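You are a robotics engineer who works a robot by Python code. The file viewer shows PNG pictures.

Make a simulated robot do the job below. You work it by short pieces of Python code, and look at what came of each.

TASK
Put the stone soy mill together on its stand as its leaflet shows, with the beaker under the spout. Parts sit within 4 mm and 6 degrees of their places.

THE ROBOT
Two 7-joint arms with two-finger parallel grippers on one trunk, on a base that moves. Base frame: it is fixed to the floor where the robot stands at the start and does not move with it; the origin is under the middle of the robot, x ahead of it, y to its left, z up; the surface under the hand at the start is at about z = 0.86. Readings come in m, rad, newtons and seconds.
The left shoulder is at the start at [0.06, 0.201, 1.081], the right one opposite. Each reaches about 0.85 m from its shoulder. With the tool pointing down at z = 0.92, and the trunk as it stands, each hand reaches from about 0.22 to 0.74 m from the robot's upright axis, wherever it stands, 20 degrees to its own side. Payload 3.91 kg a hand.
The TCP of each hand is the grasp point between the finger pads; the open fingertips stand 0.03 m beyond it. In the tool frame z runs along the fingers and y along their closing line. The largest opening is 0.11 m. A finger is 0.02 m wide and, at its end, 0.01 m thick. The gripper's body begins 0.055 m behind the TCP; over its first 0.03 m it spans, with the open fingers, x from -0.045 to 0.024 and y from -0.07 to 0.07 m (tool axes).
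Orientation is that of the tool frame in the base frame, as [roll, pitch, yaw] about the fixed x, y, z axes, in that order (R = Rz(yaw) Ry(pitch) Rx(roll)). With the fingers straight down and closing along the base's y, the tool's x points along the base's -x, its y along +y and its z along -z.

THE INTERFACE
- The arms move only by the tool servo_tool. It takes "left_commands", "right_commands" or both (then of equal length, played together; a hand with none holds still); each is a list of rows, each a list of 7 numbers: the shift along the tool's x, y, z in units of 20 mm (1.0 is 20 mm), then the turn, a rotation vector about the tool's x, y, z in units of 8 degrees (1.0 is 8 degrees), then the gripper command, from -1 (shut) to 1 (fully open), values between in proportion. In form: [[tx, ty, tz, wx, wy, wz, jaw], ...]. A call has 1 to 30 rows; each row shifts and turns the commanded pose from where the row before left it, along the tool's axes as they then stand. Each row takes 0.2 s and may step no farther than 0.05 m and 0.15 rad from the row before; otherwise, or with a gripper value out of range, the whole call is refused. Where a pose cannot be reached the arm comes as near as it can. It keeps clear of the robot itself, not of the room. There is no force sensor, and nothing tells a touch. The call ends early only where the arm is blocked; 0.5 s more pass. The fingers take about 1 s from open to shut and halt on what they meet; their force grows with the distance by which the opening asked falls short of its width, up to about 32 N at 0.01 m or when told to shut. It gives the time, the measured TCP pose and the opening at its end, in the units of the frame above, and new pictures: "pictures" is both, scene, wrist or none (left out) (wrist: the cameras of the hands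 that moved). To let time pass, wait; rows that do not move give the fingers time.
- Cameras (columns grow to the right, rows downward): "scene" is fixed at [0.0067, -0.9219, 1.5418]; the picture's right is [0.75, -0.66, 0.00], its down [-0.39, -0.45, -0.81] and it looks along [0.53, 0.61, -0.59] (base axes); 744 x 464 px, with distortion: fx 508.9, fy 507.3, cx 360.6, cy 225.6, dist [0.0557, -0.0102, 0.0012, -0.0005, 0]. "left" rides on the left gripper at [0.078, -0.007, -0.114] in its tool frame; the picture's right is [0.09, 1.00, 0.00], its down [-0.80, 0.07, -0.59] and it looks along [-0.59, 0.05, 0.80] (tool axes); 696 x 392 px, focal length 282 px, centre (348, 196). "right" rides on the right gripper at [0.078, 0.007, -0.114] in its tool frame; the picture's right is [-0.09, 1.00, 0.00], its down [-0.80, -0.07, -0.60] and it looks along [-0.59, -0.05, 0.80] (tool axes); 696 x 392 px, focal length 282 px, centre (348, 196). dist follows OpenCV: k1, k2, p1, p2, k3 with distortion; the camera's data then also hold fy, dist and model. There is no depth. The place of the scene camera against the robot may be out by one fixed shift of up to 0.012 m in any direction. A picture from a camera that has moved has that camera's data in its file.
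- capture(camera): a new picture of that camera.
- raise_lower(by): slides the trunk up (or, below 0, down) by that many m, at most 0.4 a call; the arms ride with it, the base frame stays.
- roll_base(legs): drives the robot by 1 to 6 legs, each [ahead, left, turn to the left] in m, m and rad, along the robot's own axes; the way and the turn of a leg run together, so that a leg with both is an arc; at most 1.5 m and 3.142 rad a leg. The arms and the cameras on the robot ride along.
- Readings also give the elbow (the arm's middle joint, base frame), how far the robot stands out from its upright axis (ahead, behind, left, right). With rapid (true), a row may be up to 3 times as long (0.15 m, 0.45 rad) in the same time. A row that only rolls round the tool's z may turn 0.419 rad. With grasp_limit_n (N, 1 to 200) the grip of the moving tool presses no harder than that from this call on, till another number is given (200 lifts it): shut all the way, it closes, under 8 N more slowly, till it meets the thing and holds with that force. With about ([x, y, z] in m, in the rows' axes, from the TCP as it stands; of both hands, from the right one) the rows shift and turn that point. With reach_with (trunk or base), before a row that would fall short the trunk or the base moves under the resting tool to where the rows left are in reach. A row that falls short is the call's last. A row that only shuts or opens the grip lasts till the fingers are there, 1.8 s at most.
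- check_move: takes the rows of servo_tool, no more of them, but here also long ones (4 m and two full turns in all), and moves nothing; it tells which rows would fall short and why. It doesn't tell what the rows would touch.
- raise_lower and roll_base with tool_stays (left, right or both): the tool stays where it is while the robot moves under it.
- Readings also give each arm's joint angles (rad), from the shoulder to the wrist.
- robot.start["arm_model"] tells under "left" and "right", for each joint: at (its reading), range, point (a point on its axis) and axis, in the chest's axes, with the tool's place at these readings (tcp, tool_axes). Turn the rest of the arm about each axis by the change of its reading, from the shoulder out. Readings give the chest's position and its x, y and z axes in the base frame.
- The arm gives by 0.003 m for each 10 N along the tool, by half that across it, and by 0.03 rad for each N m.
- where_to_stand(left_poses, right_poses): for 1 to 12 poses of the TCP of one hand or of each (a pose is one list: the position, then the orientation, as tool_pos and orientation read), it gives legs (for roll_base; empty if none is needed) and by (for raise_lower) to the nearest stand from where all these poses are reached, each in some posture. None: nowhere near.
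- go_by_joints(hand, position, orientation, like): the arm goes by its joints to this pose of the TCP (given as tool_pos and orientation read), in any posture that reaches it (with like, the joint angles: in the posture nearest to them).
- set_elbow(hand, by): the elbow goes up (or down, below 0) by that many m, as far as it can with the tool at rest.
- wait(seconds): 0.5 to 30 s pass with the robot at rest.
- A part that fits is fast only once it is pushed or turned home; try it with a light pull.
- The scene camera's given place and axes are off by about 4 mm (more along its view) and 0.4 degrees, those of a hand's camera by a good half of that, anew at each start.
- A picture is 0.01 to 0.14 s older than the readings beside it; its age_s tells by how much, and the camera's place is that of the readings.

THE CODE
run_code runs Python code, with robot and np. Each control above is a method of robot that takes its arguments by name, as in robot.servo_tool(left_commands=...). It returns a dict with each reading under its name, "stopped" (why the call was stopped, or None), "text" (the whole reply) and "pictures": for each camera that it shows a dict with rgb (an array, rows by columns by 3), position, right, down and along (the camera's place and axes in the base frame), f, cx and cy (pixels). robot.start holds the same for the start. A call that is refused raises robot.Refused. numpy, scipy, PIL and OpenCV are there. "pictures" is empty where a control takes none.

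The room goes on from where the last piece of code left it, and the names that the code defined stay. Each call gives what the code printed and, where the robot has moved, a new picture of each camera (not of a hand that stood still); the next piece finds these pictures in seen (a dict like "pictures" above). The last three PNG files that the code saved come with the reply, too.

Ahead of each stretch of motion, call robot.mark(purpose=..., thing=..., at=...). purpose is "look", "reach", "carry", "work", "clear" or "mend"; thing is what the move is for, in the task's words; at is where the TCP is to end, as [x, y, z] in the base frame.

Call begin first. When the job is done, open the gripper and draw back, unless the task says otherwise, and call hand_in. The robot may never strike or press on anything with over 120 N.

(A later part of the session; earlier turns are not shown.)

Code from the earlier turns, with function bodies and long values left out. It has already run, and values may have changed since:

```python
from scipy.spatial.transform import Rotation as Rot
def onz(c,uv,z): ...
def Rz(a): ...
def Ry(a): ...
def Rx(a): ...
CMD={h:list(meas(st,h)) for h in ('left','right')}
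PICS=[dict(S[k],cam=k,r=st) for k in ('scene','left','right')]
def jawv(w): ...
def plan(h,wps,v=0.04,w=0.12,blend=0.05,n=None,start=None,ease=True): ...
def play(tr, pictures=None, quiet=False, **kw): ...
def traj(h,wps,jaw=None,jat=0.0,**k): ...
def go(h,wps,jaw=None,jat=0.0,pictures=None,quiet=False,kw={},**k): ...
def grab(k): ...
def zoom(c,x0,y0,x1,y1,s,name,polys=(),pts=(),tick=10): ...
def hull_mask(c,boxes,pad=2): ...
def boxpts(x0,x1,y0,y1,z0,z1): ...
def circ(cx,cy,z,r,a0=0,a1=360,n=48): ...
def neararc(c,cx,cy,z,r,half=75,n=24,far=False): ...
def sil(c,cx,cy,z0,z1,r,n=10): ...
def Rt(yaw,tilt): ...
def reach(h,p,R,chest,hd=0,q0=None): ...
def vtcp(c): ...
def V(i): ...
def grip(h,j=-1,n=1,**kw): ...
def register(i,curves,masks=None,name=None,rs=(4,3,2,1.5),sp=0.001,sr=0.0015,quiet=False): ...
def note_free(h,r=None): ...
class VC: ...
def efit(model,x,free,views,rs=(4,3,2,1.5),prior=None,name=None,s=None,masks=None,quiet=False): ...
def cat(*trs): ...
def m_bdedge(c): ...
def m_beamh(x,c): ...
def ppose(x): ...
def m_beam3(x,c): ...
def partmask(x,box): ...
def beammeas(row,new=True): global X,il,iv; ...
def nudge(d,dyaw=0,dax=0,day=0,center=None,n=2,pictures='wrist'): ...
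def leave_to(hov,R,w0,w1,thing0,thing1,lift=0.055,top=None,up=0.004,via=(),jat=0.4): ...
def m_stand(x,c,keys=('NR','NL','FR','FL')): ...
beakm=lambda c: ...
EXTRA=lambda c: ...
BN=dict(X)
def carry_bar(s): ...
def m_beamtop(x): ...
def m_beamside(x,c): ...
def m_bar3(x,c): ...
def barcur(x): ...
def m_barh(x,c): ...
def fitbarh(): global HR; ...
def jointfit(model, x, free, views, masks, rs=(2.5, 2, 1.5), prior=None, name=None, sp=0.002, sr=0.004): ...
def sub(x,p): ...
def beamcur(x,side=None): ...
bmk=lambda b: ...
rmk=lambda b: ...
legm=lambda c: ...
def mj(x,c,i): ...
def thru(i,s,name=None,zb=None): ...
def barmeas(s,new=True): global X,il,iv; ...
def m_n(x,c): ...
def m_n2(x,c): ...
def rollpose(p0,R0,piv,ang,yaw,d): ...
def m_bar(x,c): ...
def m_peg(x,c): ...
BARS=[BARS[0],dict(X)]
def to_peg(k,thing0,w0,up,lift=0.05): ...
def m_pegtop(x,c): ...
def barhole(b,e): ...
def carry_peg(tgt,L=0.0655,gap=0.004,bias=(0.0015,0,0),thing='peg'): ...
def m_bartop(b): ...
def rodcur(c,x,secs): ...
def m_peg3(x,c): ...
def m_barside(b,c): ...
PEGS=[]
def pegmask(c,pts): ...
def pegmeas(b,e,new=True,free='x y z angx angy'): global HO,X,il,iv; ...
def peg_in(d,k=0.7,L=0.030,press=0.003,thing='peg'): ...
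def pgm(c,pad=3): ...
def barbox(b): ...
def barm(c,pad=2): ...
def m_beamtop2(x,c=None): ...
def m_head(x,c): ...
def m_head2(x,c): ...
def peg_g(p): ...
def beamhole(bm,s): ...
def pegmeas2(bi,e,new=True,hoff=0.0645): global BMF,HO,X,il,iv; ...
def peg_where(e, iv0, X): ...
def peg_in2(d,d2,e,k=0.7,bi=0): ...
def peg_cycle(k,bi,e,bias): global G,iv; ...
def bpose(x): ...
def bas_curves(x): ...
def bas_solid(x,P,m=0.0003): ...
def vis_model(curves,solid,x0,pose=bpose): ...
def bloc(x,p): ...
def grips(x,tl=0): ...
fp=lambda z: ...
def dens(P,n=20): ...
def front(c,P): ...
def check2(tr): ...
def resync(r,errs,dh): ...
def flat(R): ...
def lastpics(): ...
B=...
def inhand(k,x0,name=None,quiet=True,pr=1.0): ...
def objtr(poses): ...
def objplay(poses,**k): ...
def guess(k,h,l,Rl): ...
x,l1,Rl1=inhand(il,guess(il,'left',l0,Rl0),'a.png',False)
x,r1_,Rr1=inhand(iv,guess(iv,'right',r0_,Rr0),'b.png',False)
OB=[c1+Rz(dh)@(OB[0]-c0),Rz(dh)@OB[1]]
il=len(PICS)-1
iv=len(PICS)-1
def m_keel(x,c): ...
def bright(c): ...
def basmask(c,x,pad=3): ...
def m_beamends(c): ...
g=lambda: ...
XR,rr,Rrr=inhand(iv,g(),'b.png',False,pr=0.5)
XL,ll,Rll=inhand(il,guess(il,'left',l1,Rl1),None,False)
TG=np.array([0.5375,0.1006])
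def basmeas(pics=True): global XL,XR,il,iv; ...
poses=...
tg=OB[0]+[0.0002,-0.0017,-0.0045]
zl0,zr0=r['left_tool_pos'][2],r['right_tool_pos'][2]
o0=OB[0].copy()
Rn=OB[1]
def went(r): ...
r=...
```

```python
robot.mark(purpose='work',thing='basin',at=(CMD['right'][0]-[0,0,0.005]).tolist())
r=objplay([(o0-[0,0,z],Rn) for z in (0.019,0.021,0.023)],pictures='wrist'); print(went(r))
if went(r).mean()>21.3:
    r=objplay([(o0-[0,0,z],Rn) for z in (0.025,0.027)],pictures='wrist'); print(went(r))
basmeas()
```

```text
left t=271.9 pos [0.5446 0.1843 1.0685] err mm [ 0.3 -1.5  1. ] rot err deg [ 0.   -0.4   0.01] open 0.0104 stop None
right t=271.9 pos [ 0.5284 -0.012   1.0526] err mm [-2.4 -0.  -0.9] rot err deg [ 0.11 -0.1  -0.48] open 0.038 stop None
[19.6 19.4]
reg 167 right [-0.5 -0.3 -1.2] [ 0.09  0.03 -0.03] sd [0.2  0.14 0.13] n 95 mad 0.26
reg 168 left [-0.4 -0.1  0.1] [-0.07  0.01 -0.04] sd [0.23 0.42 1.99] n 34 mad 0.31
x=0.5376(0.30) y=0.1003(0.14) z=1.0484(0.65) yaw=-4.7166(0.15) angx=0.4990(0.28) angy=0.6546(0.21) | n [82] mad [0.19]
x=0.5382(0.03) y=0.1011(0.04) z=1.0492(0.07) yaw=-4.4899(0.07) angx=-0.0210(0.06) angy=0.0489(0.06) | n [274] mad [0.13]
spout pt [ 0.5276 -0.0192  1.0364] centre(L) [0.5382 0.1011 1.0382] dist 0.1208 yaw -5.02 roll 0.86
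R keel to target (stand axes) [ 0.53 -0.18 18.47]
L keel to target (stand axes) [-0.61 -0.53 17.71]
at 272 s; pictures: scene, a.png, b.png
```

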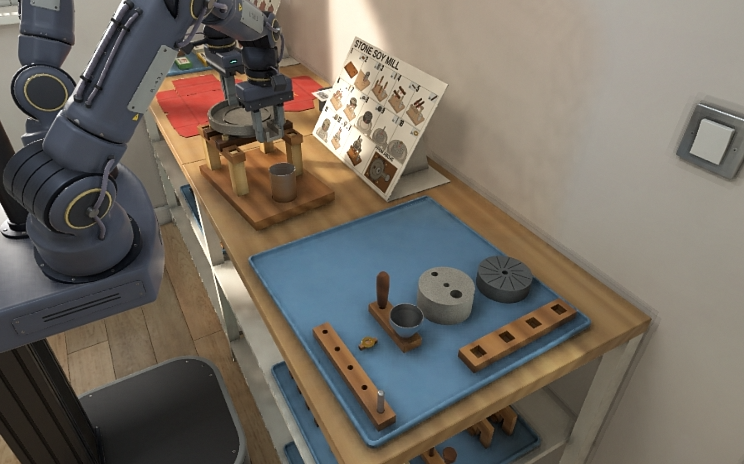

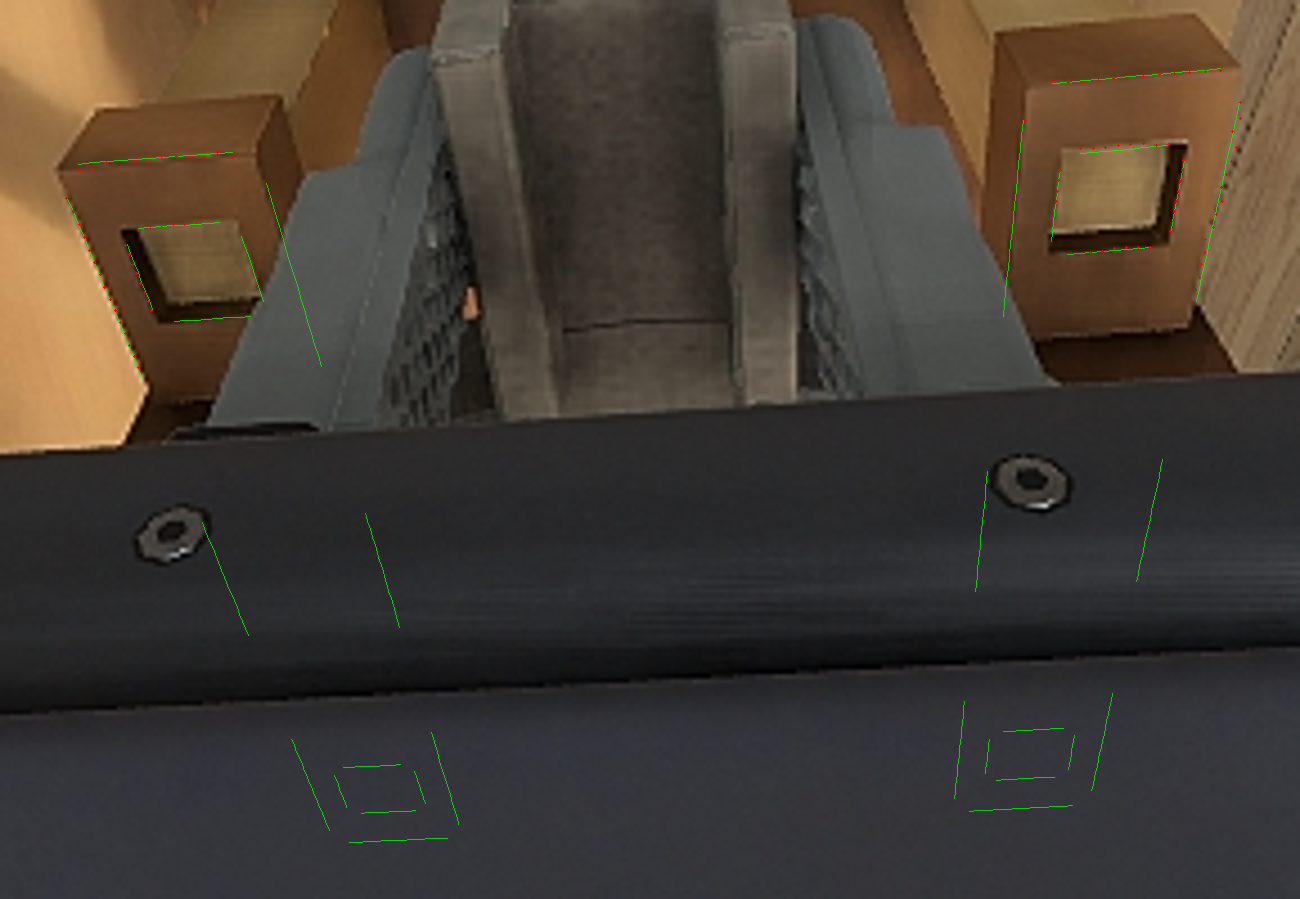

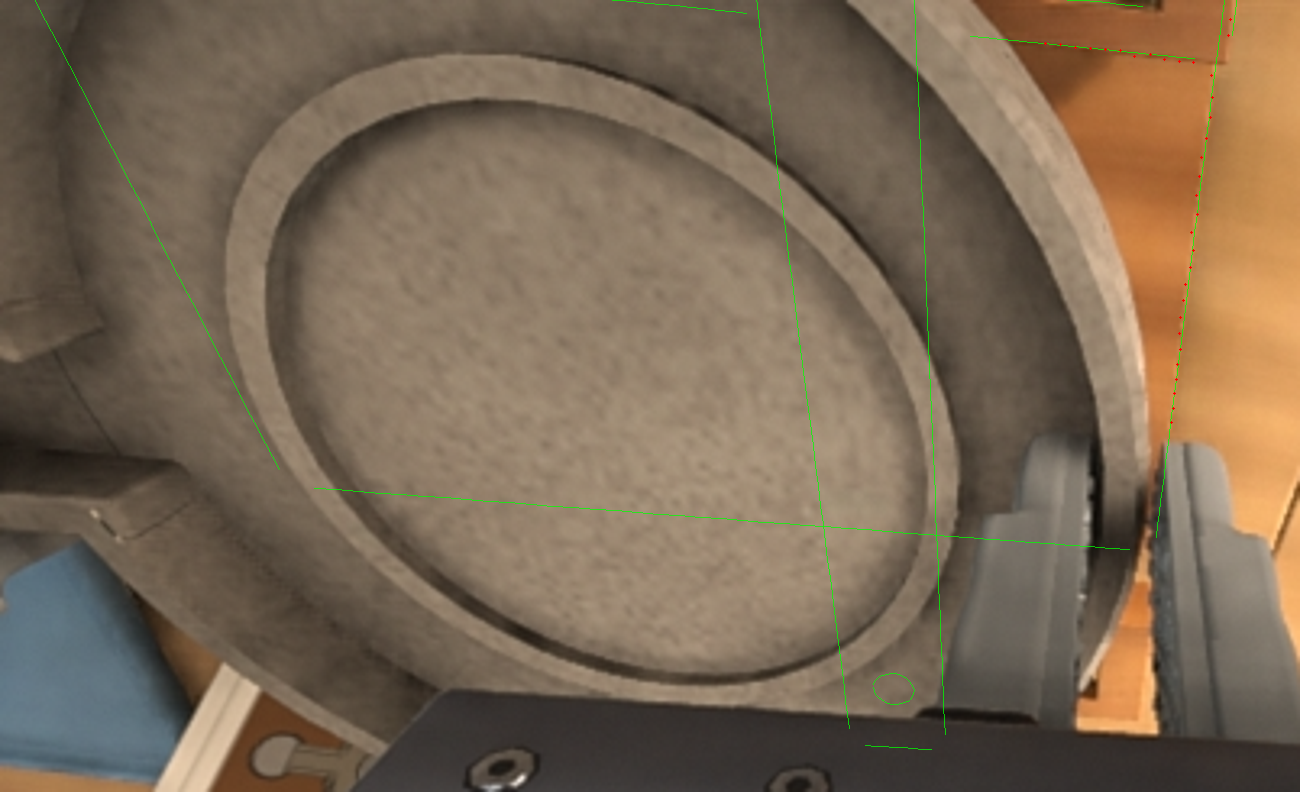

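```python
BT=dict(B,x=0.5380,y=0.1008,z=1.049,yaw=-4.5,angx=0,angy=0)
grab('scene'); isc=len(PICS)-1
LS=dict(x=0.6829,y=-0.5592,z=0.896,r=0.05,h=0.032)
def stone_grip(c,zb,yaw,tilt,tip=0.011,mid=0.021):
    u=np.array([np.cos(np.radians(yaw)),np.sin(np.radians(yaw)),0]); t=np.radians(tilt)
    return np.r_[c[:2],zb]+u*((mid-tip)*np.tan(t)-0.032*np.sin(t))+[0,0,tip+0.032*np.cos(t)],Rt(yaw,tilt)
def fingers(p,R,w=0.11):
    o=[]
    for s in (1,-1):
        o.append([p+R@[a,s*b,0.032] for a,b in ((-0.01,w/2),(0.01,w/2),(0.01,w/2+0.011),(-0.01,w/2+0.011),(-0.01,w/2))])
        o.append([p+R@[a,s*b,0.008] for a,b in ((-0.01,w/2),(0.01,w/2),(0.01,w/2+0.017),(-0.01,w/2+0.017),(-0.01,w/2))])
    return o
YS=-27
g,Rg=stone_grip([LS['x'],LS['y']],0.864,YS,25)
c=V(isc); print([onz(c,np.array(u_),0.884).round(3) for u_ in ((459,349),(565,300))])
zoom(c,400,240,600,380,6,'a.png',polys=fingers(g,Rg)+[circ(LS['x'],LS['y'],LS['z'],0.05)])
zoom(V(145),0,0,140,220,5,'b.png',polys=fingers(g,Rg)+[circ(LS['x'],LS['y'],LS['z'],0.05)])
ch=np.array(r['chest position']); qn=np.array(r['right_joint angles'])
for y_,t_ in ((-34,25),(-27,25),(-20,25),(-27,20)):
    g_,R_=stone_grip([LS['x'],LS['y']],0.864,y_,t_); print(y_,t_,reach('right',g_,R_,ch,-11.95,np.array([0.3,1,0,1,0,1,0])))
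for y_ in (0,15,30):
    g_,R_=stone_grip([BT['x'],BT['y']],1.034,y_,25); print('place',y_,reach('right',g_,R_,ch,-11.95,np.array([-0.7,0.7,0,1.4,0,1,0])))
```

```text
[array([ 0.485, -0.618,  0.884]), array([ 0.715, -0.668,  0.884])]
-34 25 (array([ 0.34,  1.23, -0.2 ,  0.61, -0.16,  0.74,  0.05]), np.float64(0.0), np.float64(0.62))
-27 25 (array([ 0.38,  1.23, -0.14,  0.6 , -0.15,  0.75, -0.12]), np.float64(0.0), np.float64(0.621))
-20 25 (array([ 0.41,  1.23, -0.07,  0.57, -0.14,  0.78, -0.28]), np.float64(0.0), np.float64(0.624))
-27 20 (array([ 0.38,  1.32, -0.14,  0.38, -0.15,  0.96, -0.13]), np.float64(0.0), np.float64(0.638))
place 0 (array([-1.23,  0.87, -0.52,  1.62, -0.15,  0.63,  0.72]), np.float64(0.0), np.float64(0.448))
place 15 (array([-1.1 ,  0.8 , -0.39,  1.67, -0.18,  0.56,  0.45]), np.float64(0.0), np.float64(0.437))
place 30 (array([-0.93,  0.75, -0.22,  1.68, -0.21,  0.53,  0.16]), np.float64(0.0), np.float64(0.433))
at 272 s; pictures: a.png, b.png
```

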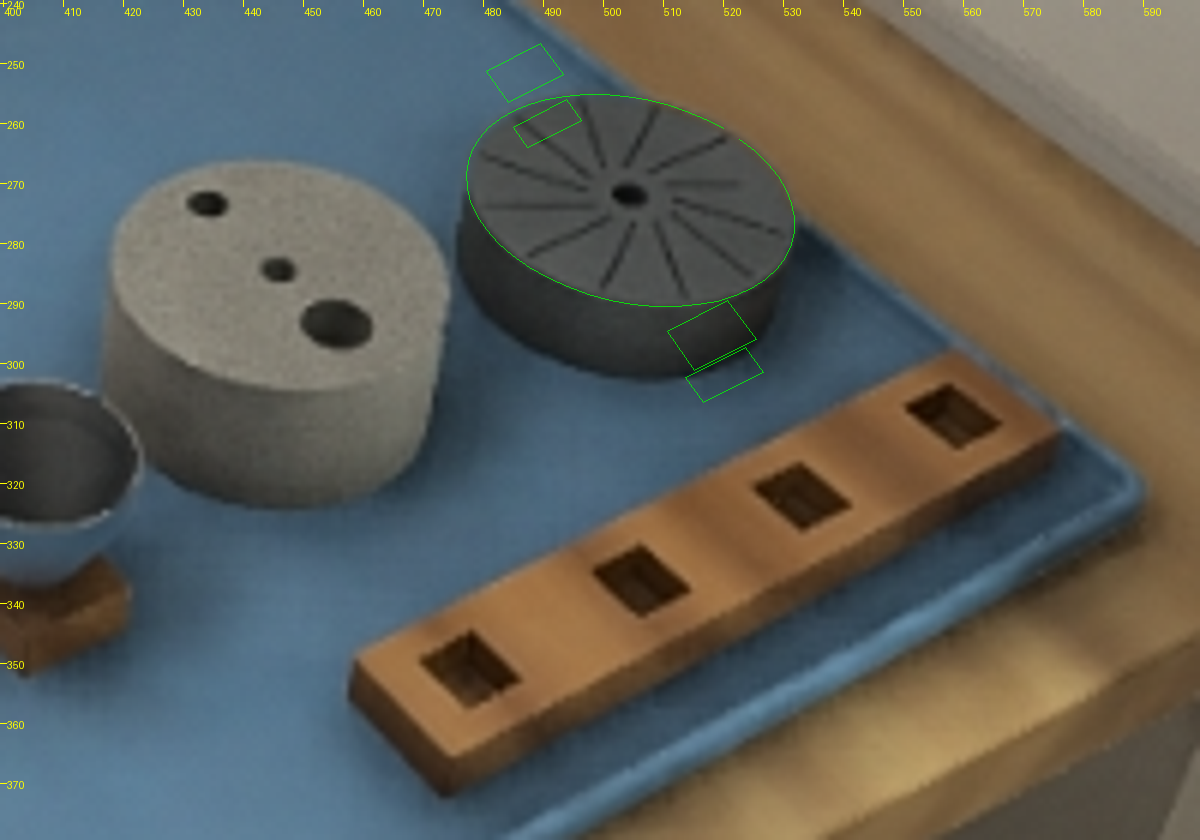

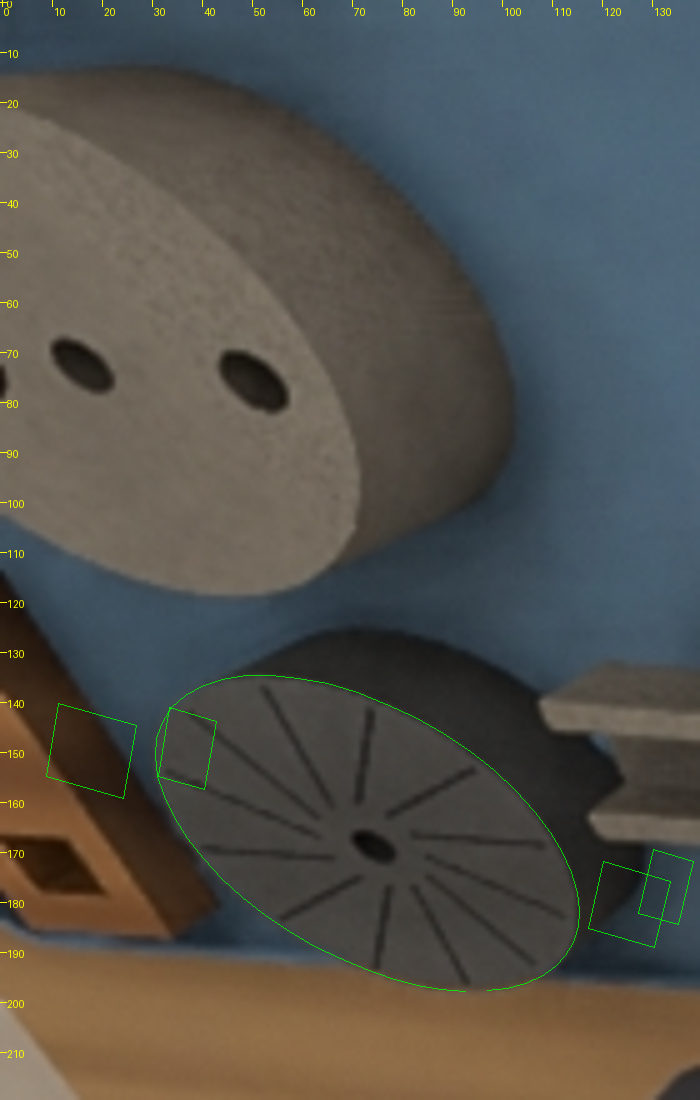

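```python
YS,TS=-30,28
g,Rg=stone_grip([LS['x'],LS['y']],0.864,YS,TS); hov=g+[0,0,0.05]
pl,Rl_=CMD['left'][0].copy(),CMD['left'][1].copy(); pr_,Rr_=CMD['right'][0].copy(),CMD['right'][1].copy()
PARK=(np.array([0.552,0.283,1.165]),Rt(-92,58))
up=np.array([0,0,0.002])
tL=traj('left',[(pl+[0,0,0.045],Rl_),(np.array([0.55,0.235,1.16]),Rt(-48,22)),PARK],start=(pl+up,Rl_),jaw=1,jat=0.35,blend=[0.02,0.04])
tR=traj('right',[(pr_+[0,-0.005,0.045],Rr_),(np.array([0.55,-0.18,1.11]),Rt(45,8)),(hov+[-0.01,0.01,0.07],Rg),(hov,Rg)],start=(pr_+up,Rr_),jaw=1,jat=0.4,blend=[0.02,0.08,0.05])
tL=(tL[0],[jawv(0.024) if j<0 else j for j in tL[1]]); tR=(tR[0],[jawv(0.058) if j<0 else j for j in tR[1]])
print(len(tL[0]),len(tR[0]))
if check2({'left':tL,'right':tR}):
    robot.mark(purpose='clear',thing='basin',at=(pr_+[0,0,0.045]).tolist())
    r=play({'left':([(pl+up,Rl_)]*2,[-1,jawv(0.024)]),'right':([(pr_+up,Rr_)]*2,[-1,jawv(0.058)])})
    assert r['left_opening']>0.02 and r['right_opening']>0.052
    robot.mark(purpose='reach',thing='lower stone',at=hov.tolist())
    r=play({'left':tL,'right':tR},pictures='wrist'); note_free('right'); il,iv=lastpics(); print(r['right_joint angles'],r['left_joint angles'])
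```

```text
19 23
23 every row is in reach
left t=273.0 pos [0.545  0.1856 1.0673] err mm [ 0.7 -0.2 -2.2] rot err deg [ 0.02 -0.23  0.01] open 0.0244 stop None
right t=273.0 pos [ 0.5294 -0.0114  1.0519] err mm [-1.4  0.6 -3.6] rot err deg [-0.   -0.03 -0.48] open 0.0578 stop None
left t=278.2 pos [0.5501 0.2822 1.162 ] err mm [-1.9 -0.8 -3. ] rot err deg [-0.06 -0.47  0.25] open 0.11 stop None
right t=278.2 pos [ 0.6697 -0.5561  0.9483] err mm [-4.8 -1.8 -5. ] rot err deg [-0.05  0.27 -0.55] open 0.11 stop None
[0.318, 1.094, -0.209, 0.754, -0.129, 0.681, -0.042] [0.682, 0.305, 0.08, 1.592, 0.602, 1.518, -2.15]
at 278 s; pictures: scene, right, left
```

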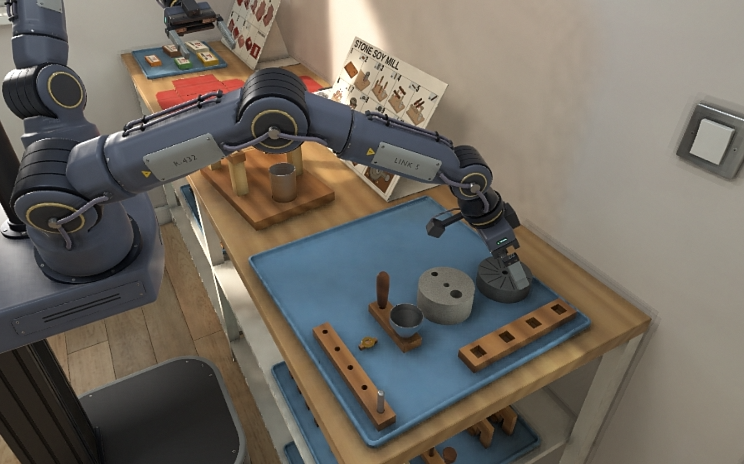

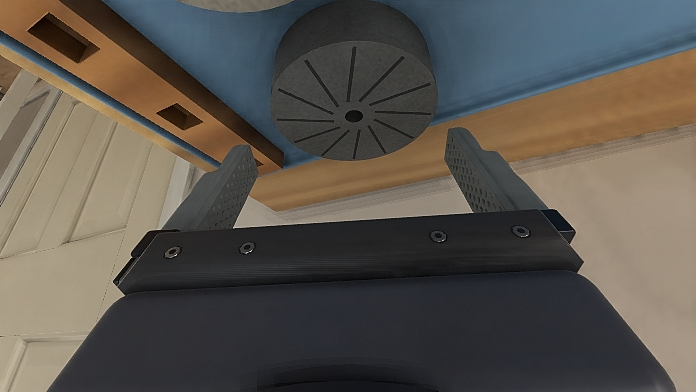

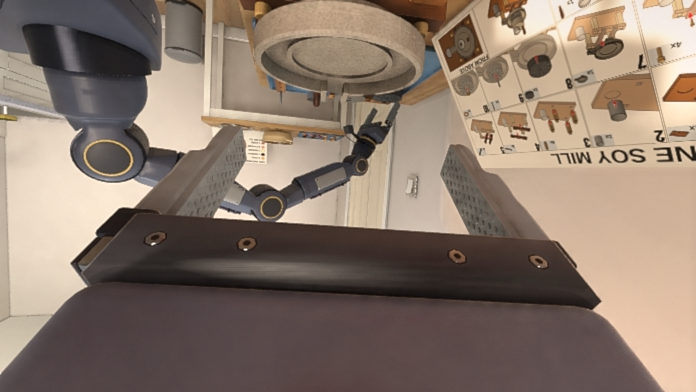

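```python
def m_stone(x,c):
    o=np.array([x['x'],x['y'],x['z']]); R=Rx(x.get('angx',0))@Ry(x.get('angy',0)); cc=dict(position=R.T@(c['position']-o)); h=x['h']; r_=x['r']
    cur=[neararc(cc,0,0,0,r_,55,30)]+sil(cc,0,0,0.002,h-0.002,r_,10)
    if cc['position'][2]>h+0.01: cur+=[circ(0,0,h,r_-x.get('bev',0.0003),n=70),circ(0,0,h,x['rh'],n=20)]
    else: cur+=[neararc(cc,0,0,h,r_,70,30)]
    return [o+p@R.T for p in cur]
S1=dict(x=LS['x'],y=LS['y'],z=0.864,r=0.05,h=0.032,rh=0.0052)
S1=efit(m_stone,S1,'x y z',[iv],rs=(6,4,3,2,1.5)); S1b=efit(m_stone,S1,'x y z h rh',[iv],rs=(2,1.5),name='a.png')
g2,_=stone_grip([S1b['x'],S1b['y']],S1b['z'],YS,TS); p,R=vtcp(V(iv)); print('to grip',(g2-p)*1e3,'tool axes',R.T@(g2-p)*1e3)
IL0=il; PICS[il]['jit']=np.zeros(6)
vmT=vis_model(bas_curves,bas_solid,BT)
register(il,lambda c:vmT(BT,c),None,sp=0.002,sr=0.003,rs=(4,3,2,1.5),name='b.png')
```

```text
x=0.6839(0.08) y=-0.5597(0.06) z=0.8641(0.09) | n [130] mad [0.23]
x=0.6838(0.07) y=-0.5597(0.05) z=0.8654(0.19) h=0.0308(0.14) rh=0.0054(0.05) | n [132] mad [0.11]
to grip [  6.0839   1.3522 -43.7109] tool axes [16.3107  4.3631 40.7972]
reg 171 left [-1.5 -1.6 -2.4] [-0.15 -0.12  0.56] sd [0.2  0.18 0.2 ] n 575 mad 0.27
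at 278 s; pictures: a.png, b.png
```

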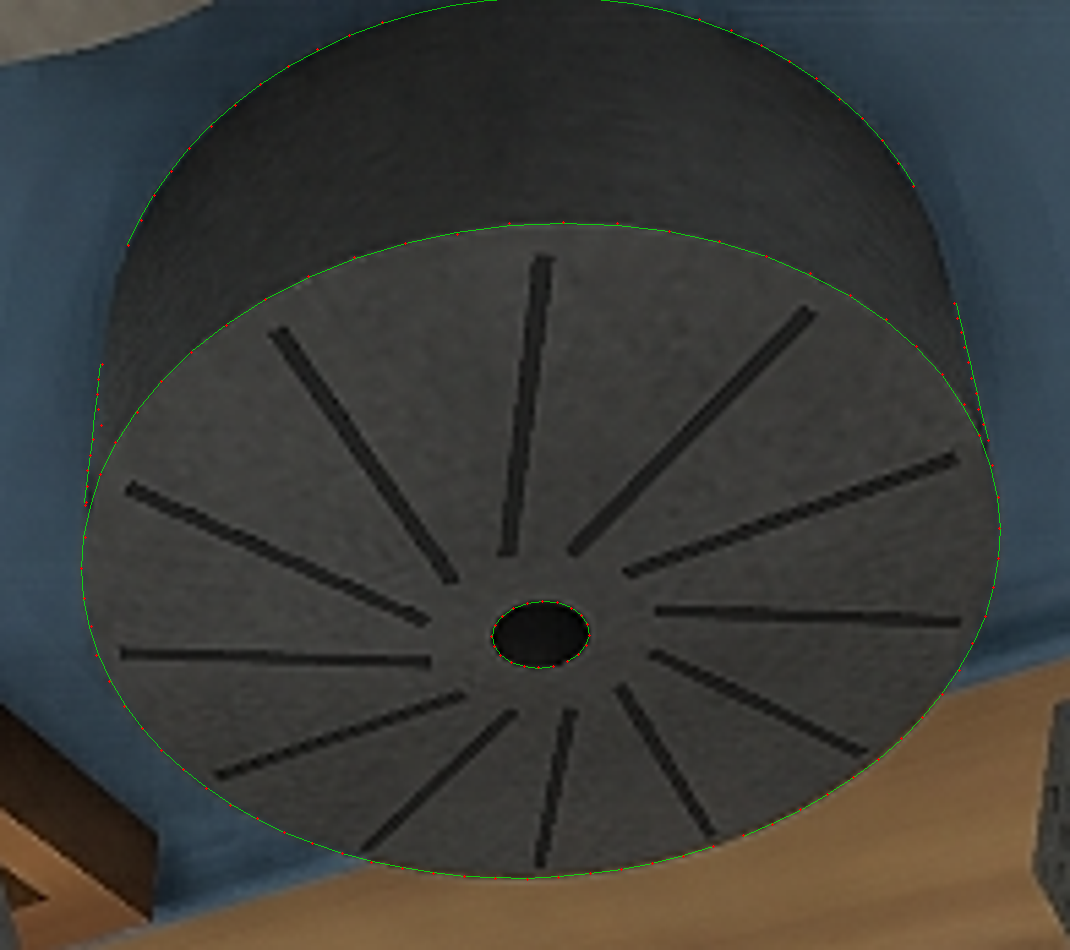

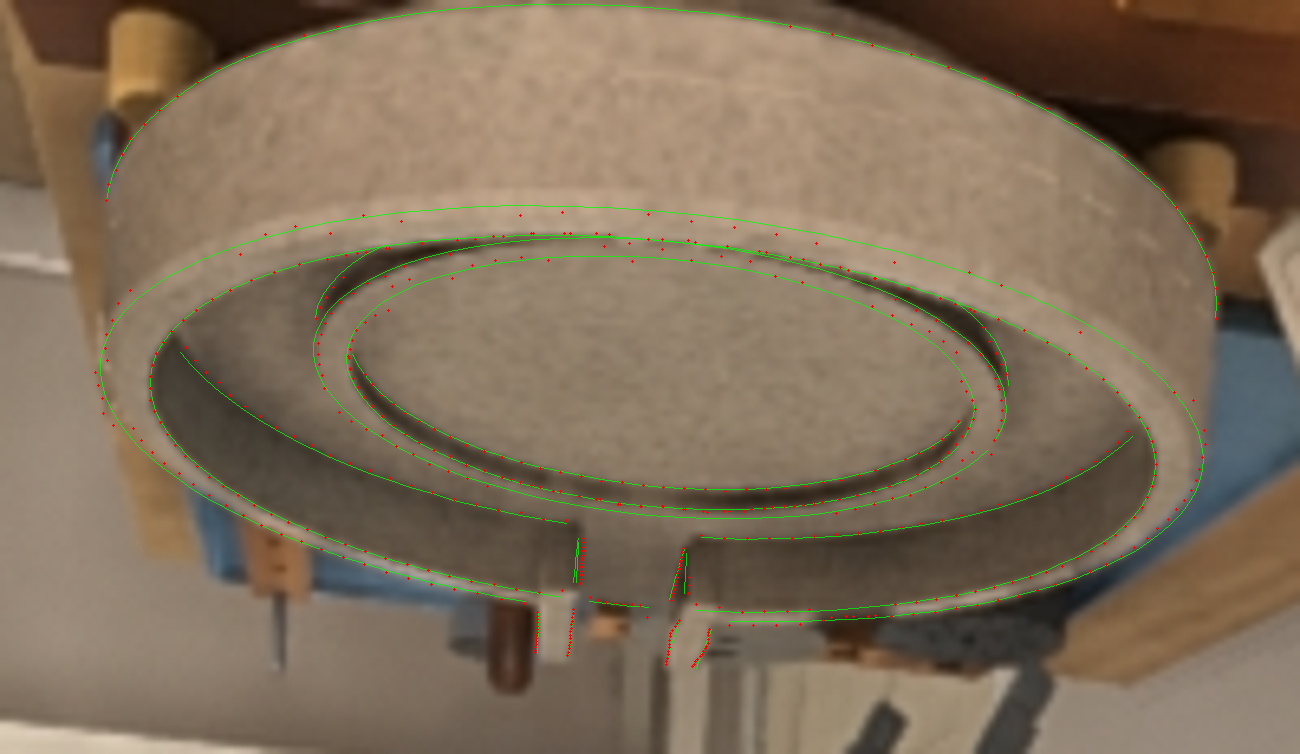

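```python
S1=dict(S1b); dv=g2-p; p0,R0=CMD['right'][0].copy(),CMD['right'][1].copy()
robot.mark(purpose='reach',thing='lower stone',at=g2.tolist())
R1=Rz(0.4)@R0
r=go('right',[(p0+[dv[0],dv[1],-0.010],R1),(p0+dv+[0,0,0.0008],R1)],v=0.012,blend=0.006,pictures='wrist'); iv=len(PICS)-1
S2=efit(m_stone,S1,'x y z',[iv],rs=(5,3,2,1.5),name='a.png'); g3,_=stone_grip([S2['x'],S2['y']],S2['z'],YS,TS); p,R=vtcp(V(iv)); e=Rz(YS).T@(g3-p); print('to grip (ahead,left,up)',e*1e3)
if abs(e[1])<0.003 and abs(e[0])<0.004 and abs(e[2])<0.003:
    r=grip('right',pictures='wrist')
```

```text
right t=279.8 pos [ 0.6768 -0.5539  0.9056] err mm [-3.8 -0.9 -4.7] rot err deg [-0.1   0.3  -0.35] open 0.11 stop None
x=0.6843(0.09) y=-0.5592(0.06) z=0.8653(0.07) | n [118] mad [0.2]
to grip (ahead,left,up) [-0.5371 -0.6324 -1.0431]
right t=281.3 pos [ 0.677  -0.5535  0.9059] err mm [-3.6 -0.5 -4.4] rot err deg [-0.1   0.5  -0.23] open 0.0991 stop None
at 281 s; pictures: scene, right, a.png
```

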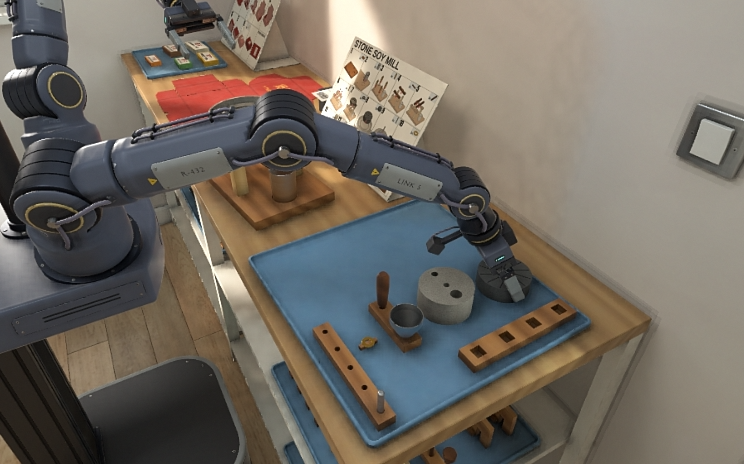

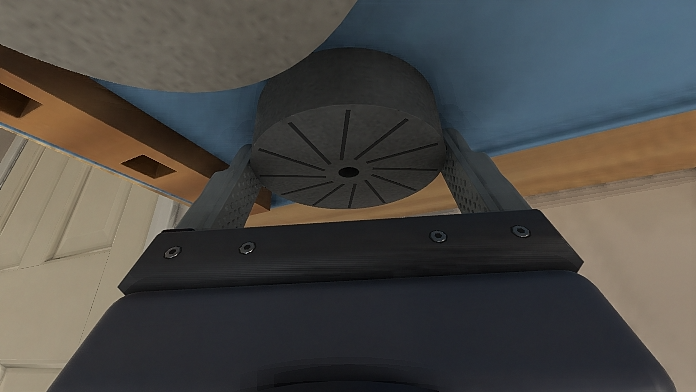

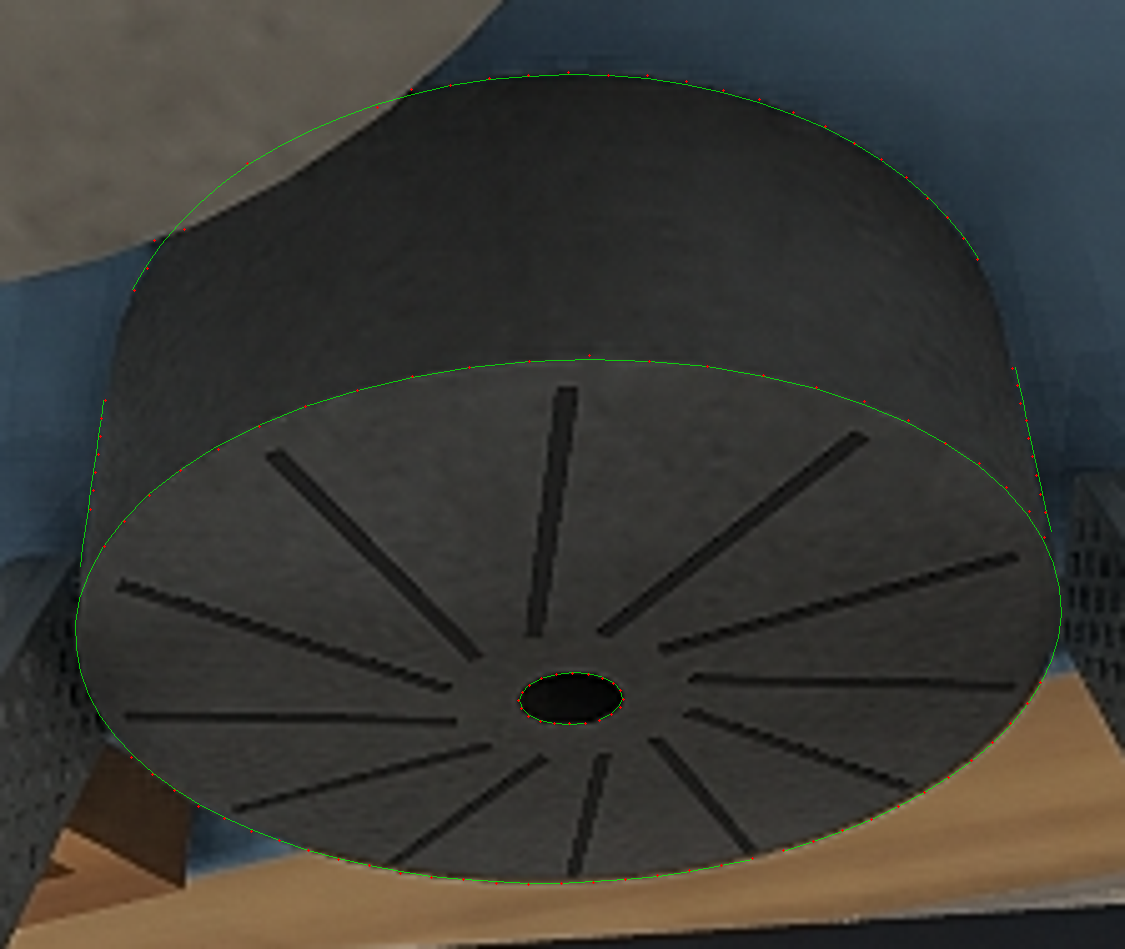

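```python
iv=len(PICS)-1
S2=efit(m_stone,dict(S2,angx=0,angy=0),'x y z',[iv],rs=(3,2,1.5)); p,R=vtcp(V(iv)); LOC=R.T@(np.array([S2['x'],S2['y'],S2['z']])-p); RLOC=R.T.copy(); print(LOC*1e3)
ZF=BT['z']-BT['hf']; ZR=ZF+BT['hr']
p0,R0=CMD['right'][0].copy(),CMD['right'][1].copy(); YP=20; R1=Rz(YP-YS)@R0
hov=np.array([BT['x'],BT['y'],ZR+0.007])-Rz(YP-YS)@R@LOC+[0.002,0,0.004]
robot.mark(purpose='carry',thing='lower stone',at=hov.tolist())
up=p0+[0,0,0.015]
t1=traj('right',[(up,R0)],v=0.008,ease=False)
t2=traj('right',[(p0+[-0.01,0.02,0.11],R0),(np.array([0.56,-0.2,hov[2]+0.04]),Rz(0.65*(YP-YS))@R0),(np.r_[hov[:2],hov[2]+0.04],R1),(hov+[0,0,0.006],R1)],start=(up,R0),blend=[0.06,0.1,0.025],v=0.036)
t3=([(hov+[0,0,0.002],R1),(hov,R1)],[-1,-1]); tr={'right':cat(t1,t2,t3)}
if check2(tr):
    r=play(tr,pictures='wrist'); iv=len(PICS)-1; grab('left'); il=len(PICS)-1
```

```text
x=0.6847(0.08) y=-0.5582(0.06) z=0.8652(0.07) | n [109] mad [0.18]
[10.9098  0.2145 40.1826]
28 every row is in reach
right t=287.9 pos [0.531  0.0982 1.0862] err mm [-0.6  0.5 -3.6] rot err deg [-0.08  0.44 -0.38] open 0.0991 stop None
at 288 s; pictures: scene, right
```

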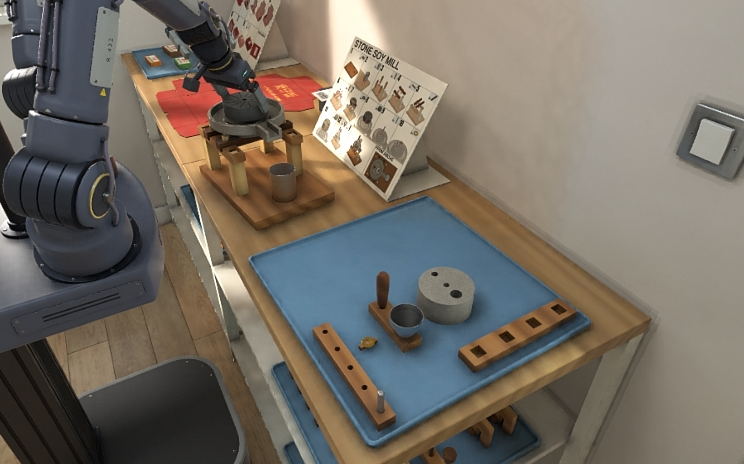

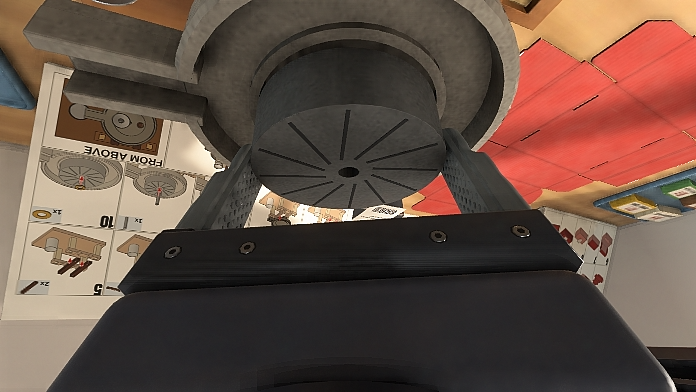

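```python
def cylmask(c,x,pad=2): return hull_mask(c,[np.r_[circ(x['x'],x['y'],x['z'],x['r'],n=40),circ(x['x'],x['y'],x['z']+x['h'],x['r'],n=40)]],pad)
def handmask(c,k,w=0.1,pad=3):
    if c['cam']=='right': return np.zeros(c['rgb'].shape[:2],np.uint8)
    p,R=vtcp(V(k)); hs=[p+boxpts(-0.011,0.011,s*w/2,s*(w/2+0.02),-0.06,0.033)@R.T for s in (1,-1)]+[p+boxpts(-0.046,0.03,-0.072,0.072,-0.16,-0.053)@R.T,p+boxpts(0.05,0.105,-0.025,0.035,-0.15,-0.09)@R.T]
    return hull_mask(c,hs,pad)
def stonemeas(S,extra=None):
    global XS
    def g():
        p,R=vtcp(V(iv)); q=p+R@LOC; e=Rot.from_matrix(R@RLOC@Rz(YS-YP)).as_rotvec(degrees=True); return dict(S,x=q[0],y=q[1],z=q[2],angx=e[0],angy=e[1])
    PICS[iv]['jit']=np.array([-0.001,0,-0.0005,0,0,0]); PICS[il]['jit']=PICS[IL0]['jit'].copy()
    register(iv,lambda c:vis_model(bas_curves,bas_solid,BT)(BT,c),lambda c:cylmask(c,g()),sp=0.002,sr=0.002,rs=(5,3,2,1.5),name='a.png')
    register(il,lambda c:vis_model(bas_curves,bas_solid,BT)(BT,c),lambda c:cylmask(c,g())|handmask(c,iv),sp=0.002,sr=0.003,rs=(2,1.5))
    print('guess',{k:round(float(v),4) for k,v in g().items()})
    efit(m_stone,g(),'x y z angx angy',[iv],rs=(3,2,1.5))
    XS=efit(m_stone,g(),'x y z angx angy',[iv,il],rs=(3,2,1.5),name='b.png',masks=lambda c:handmask(c,iv))
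    d=np.array([BT['x']-XS['x'],BT['y']-XS['y'],ZR-XS['z']]); print('to ring',(d*1e3).round(2)); return d
d=stonemeas(S1)
```

```text
reg 174 right [-1.  -1.1 -0.5] [-0.02  0.18 -0.44] sd [0.06 0.06 0.06] n 266 mad 0.53
reg 175 left [-0.4 -1.9 -2.8] [-0.33 -0.06 -0.01] sd [0.53 0.2  0.21] n 288 mad 0.4
guess {'x': 0.538, 'y': 0.1, 'z': 1.0451, 'r': 0.05, 'h': 0.0308, 'rh': 0.0054, 'angx': 0.4234, 'angy': 0.3273}
x=0.5381(0.11) y=0.0999(0.06) z=1.0450(0.07) angx=0.2408(0.08) angy=0.2580(0.06) | n [113] mad [0.14]
x=0.5384(0.09) y=0.1000(0.06) z=1.0448(0.06) angx=0.1977(0.08) angy=0.1891(0.06) | n [113, 68] mad [0.2, 0.64]
to ring [-0.38  0.79 -6.74]
at 288 s; pictures: a.png, b.png
```

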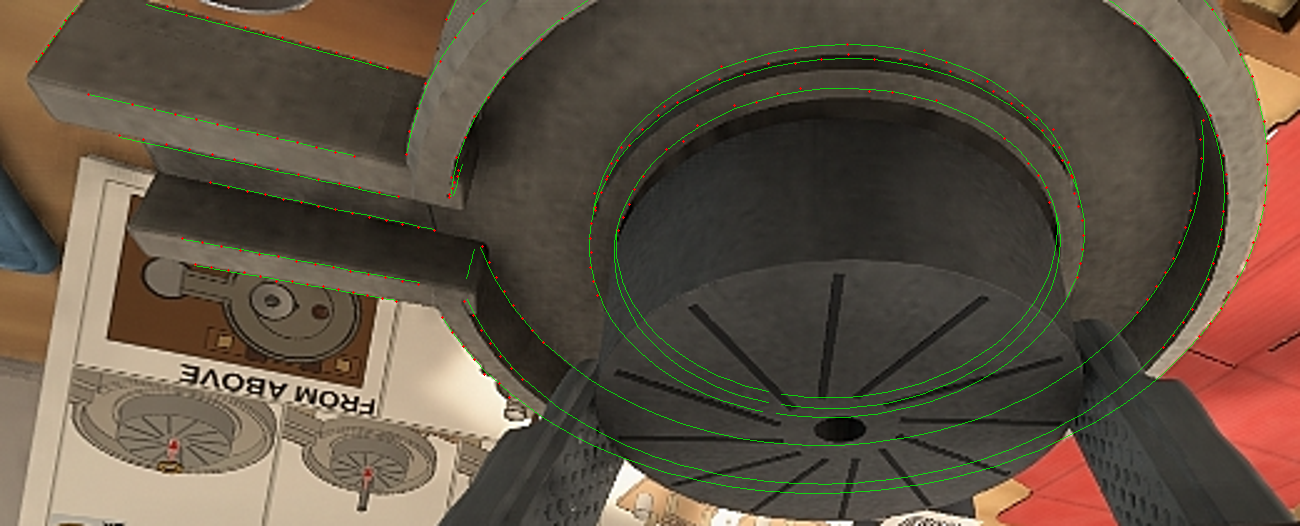

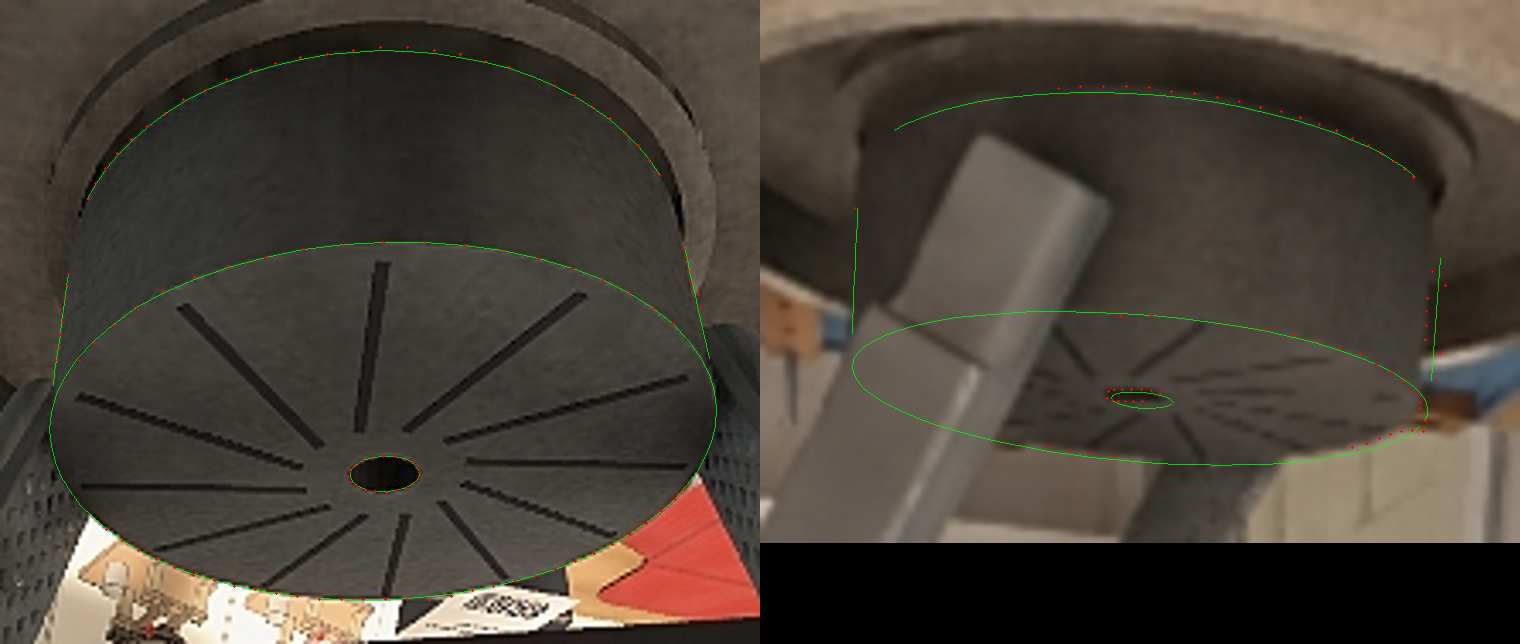

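```python
u20=np.array([np.cos(np.radians(20)),np.sin(np.radians(20)),0])
def gS(S=S1):
    p,R=vtcp(V(iv)); q=p+R@LOC; return dict(S,x=q[0],y=q[1],z=q[2],angx=0.2,angy=0.2)
for s in (0.002,0.003,0.004):
    PICS[iv]['jit']=np.r_[-s*u20+[0,0,-0.0005],0,0,0]
    register(iv,lambda c:vis_model(bas_curves,bas_solid,BT)(BT,c),lambda c:cylmask(c,gS()),sp=0.002,sr=0.002,rs=(2.5,2,1.5),name='a.png')
    print({k:round(float(v),4) for k,v in gS().items()})
```

```text
reg 174 right [-1.8 -1.3 -1.8] [-0.28  0.12  0.43] sd [0.07 0.06 0.08] n 272 mad 0.34
{'x': 0.5372, 'y': 0.0997, 'z': 1.0438, 'r': 0.05, 'h': 0.0308, 'rh': 0.0054, 'angx': 0.2, 'angy': 0.2}
reg 174 right [-2.1 -1.4 -1.3] [-0.22  0.06  0.36] sd [0.07 0.06 0.08] n 269 mad 0.32
{'x': 0.5369, 'y': 0.0996, 'z': 1.0444, 'r': 0.05, 'h': 0.0308, 'rh': 0.0054, 'angx': 0.2, 'angy': 0.2}
reg 174 right [-2.7 -1.8 -0.4] [0.07 0.05 0.41] sd [0.06 0.06 0.07] n 259 mad 0.34
{'x': 0.5364, 'y': 0.0995, 'z': 1.0453, 'r': 0.05, 'h': 0.0308, 'rh': 0.0054, 'angx': 0.2, 'angy': 0.2}
at 288 s; pictures: a.png
```

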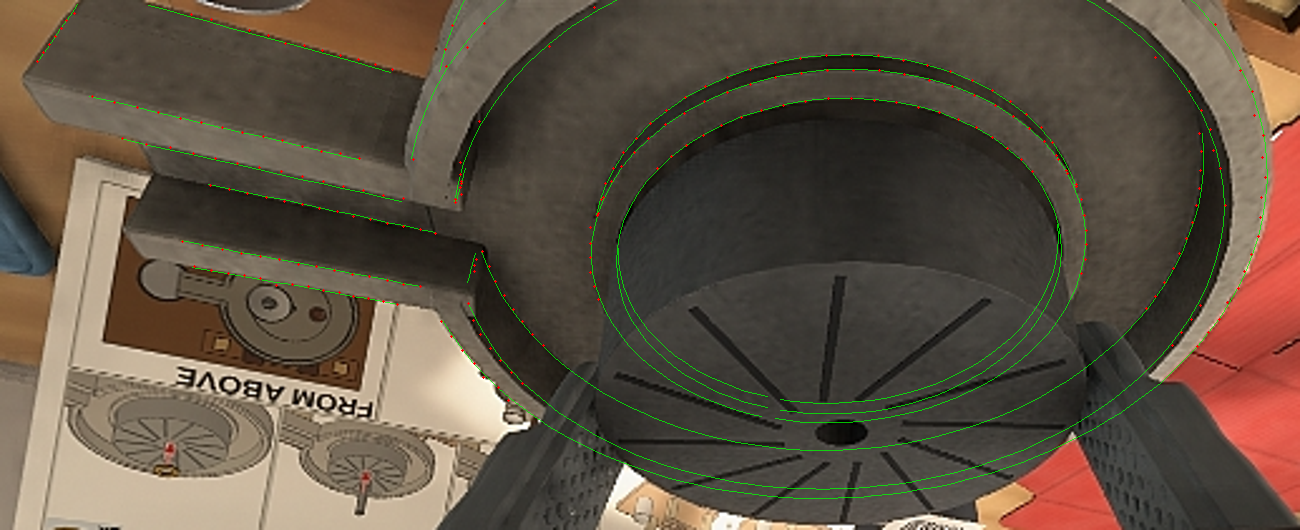

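```python
J0=np.array([-0.002,-0.0013,-0.0015,-0.004,0.0015,0.007])
p0,R0=CMD['right'][0].copy(),CMD['right'][1].copy(); q=p0+[0.0008,0.0008,0]
r=play({'right':([(q-[0,0,z],R0) for z in (0.001,0.003,0.0045)],[-1]*3)},pictures='wrist'); iv=len(PICS)-1; grab('left'); il=len(PICS)-1
PICS[iv]['jit']=J0.copy()
register(iv,lambda c:vis_model(bas_curves,bas_solid,BT)(BT,c),lambda c:cylmask(c,gS()),sp=0.002,sr=0.003,rs=(2.5,2,1.5),name='a.png')
print({k:round(float(v),4) for k,v in gS().items()})
zoom(PICS[iv],230,10,470,130,5,'b.png'); zoom(PICS[il],270,20,420,100,8,'c.png')
```

```text
right t=288.9 pos [0.5311 0.0991 1.0813] err mm [-1.3  0.6 -4. ] rot err deg [-0.08  0.44 -0.38] open 0.0991 stop None
reg 176 right [-1.7 -1.2 -0.8] [-0.14 -0.12  0.4 ] sd [0.06 0.06 0.07] n 247 mad 0.32
{'x': 0.5376, 'y': 0.1004, 'z': 1.04, 'r': 0.05, 'h': 0.0308, 'rh': 0.0054, 'angx': 0.2, 'angy': 0.2}
at 289 s; pictures: scene, right, a.png, b.png, c.png
```

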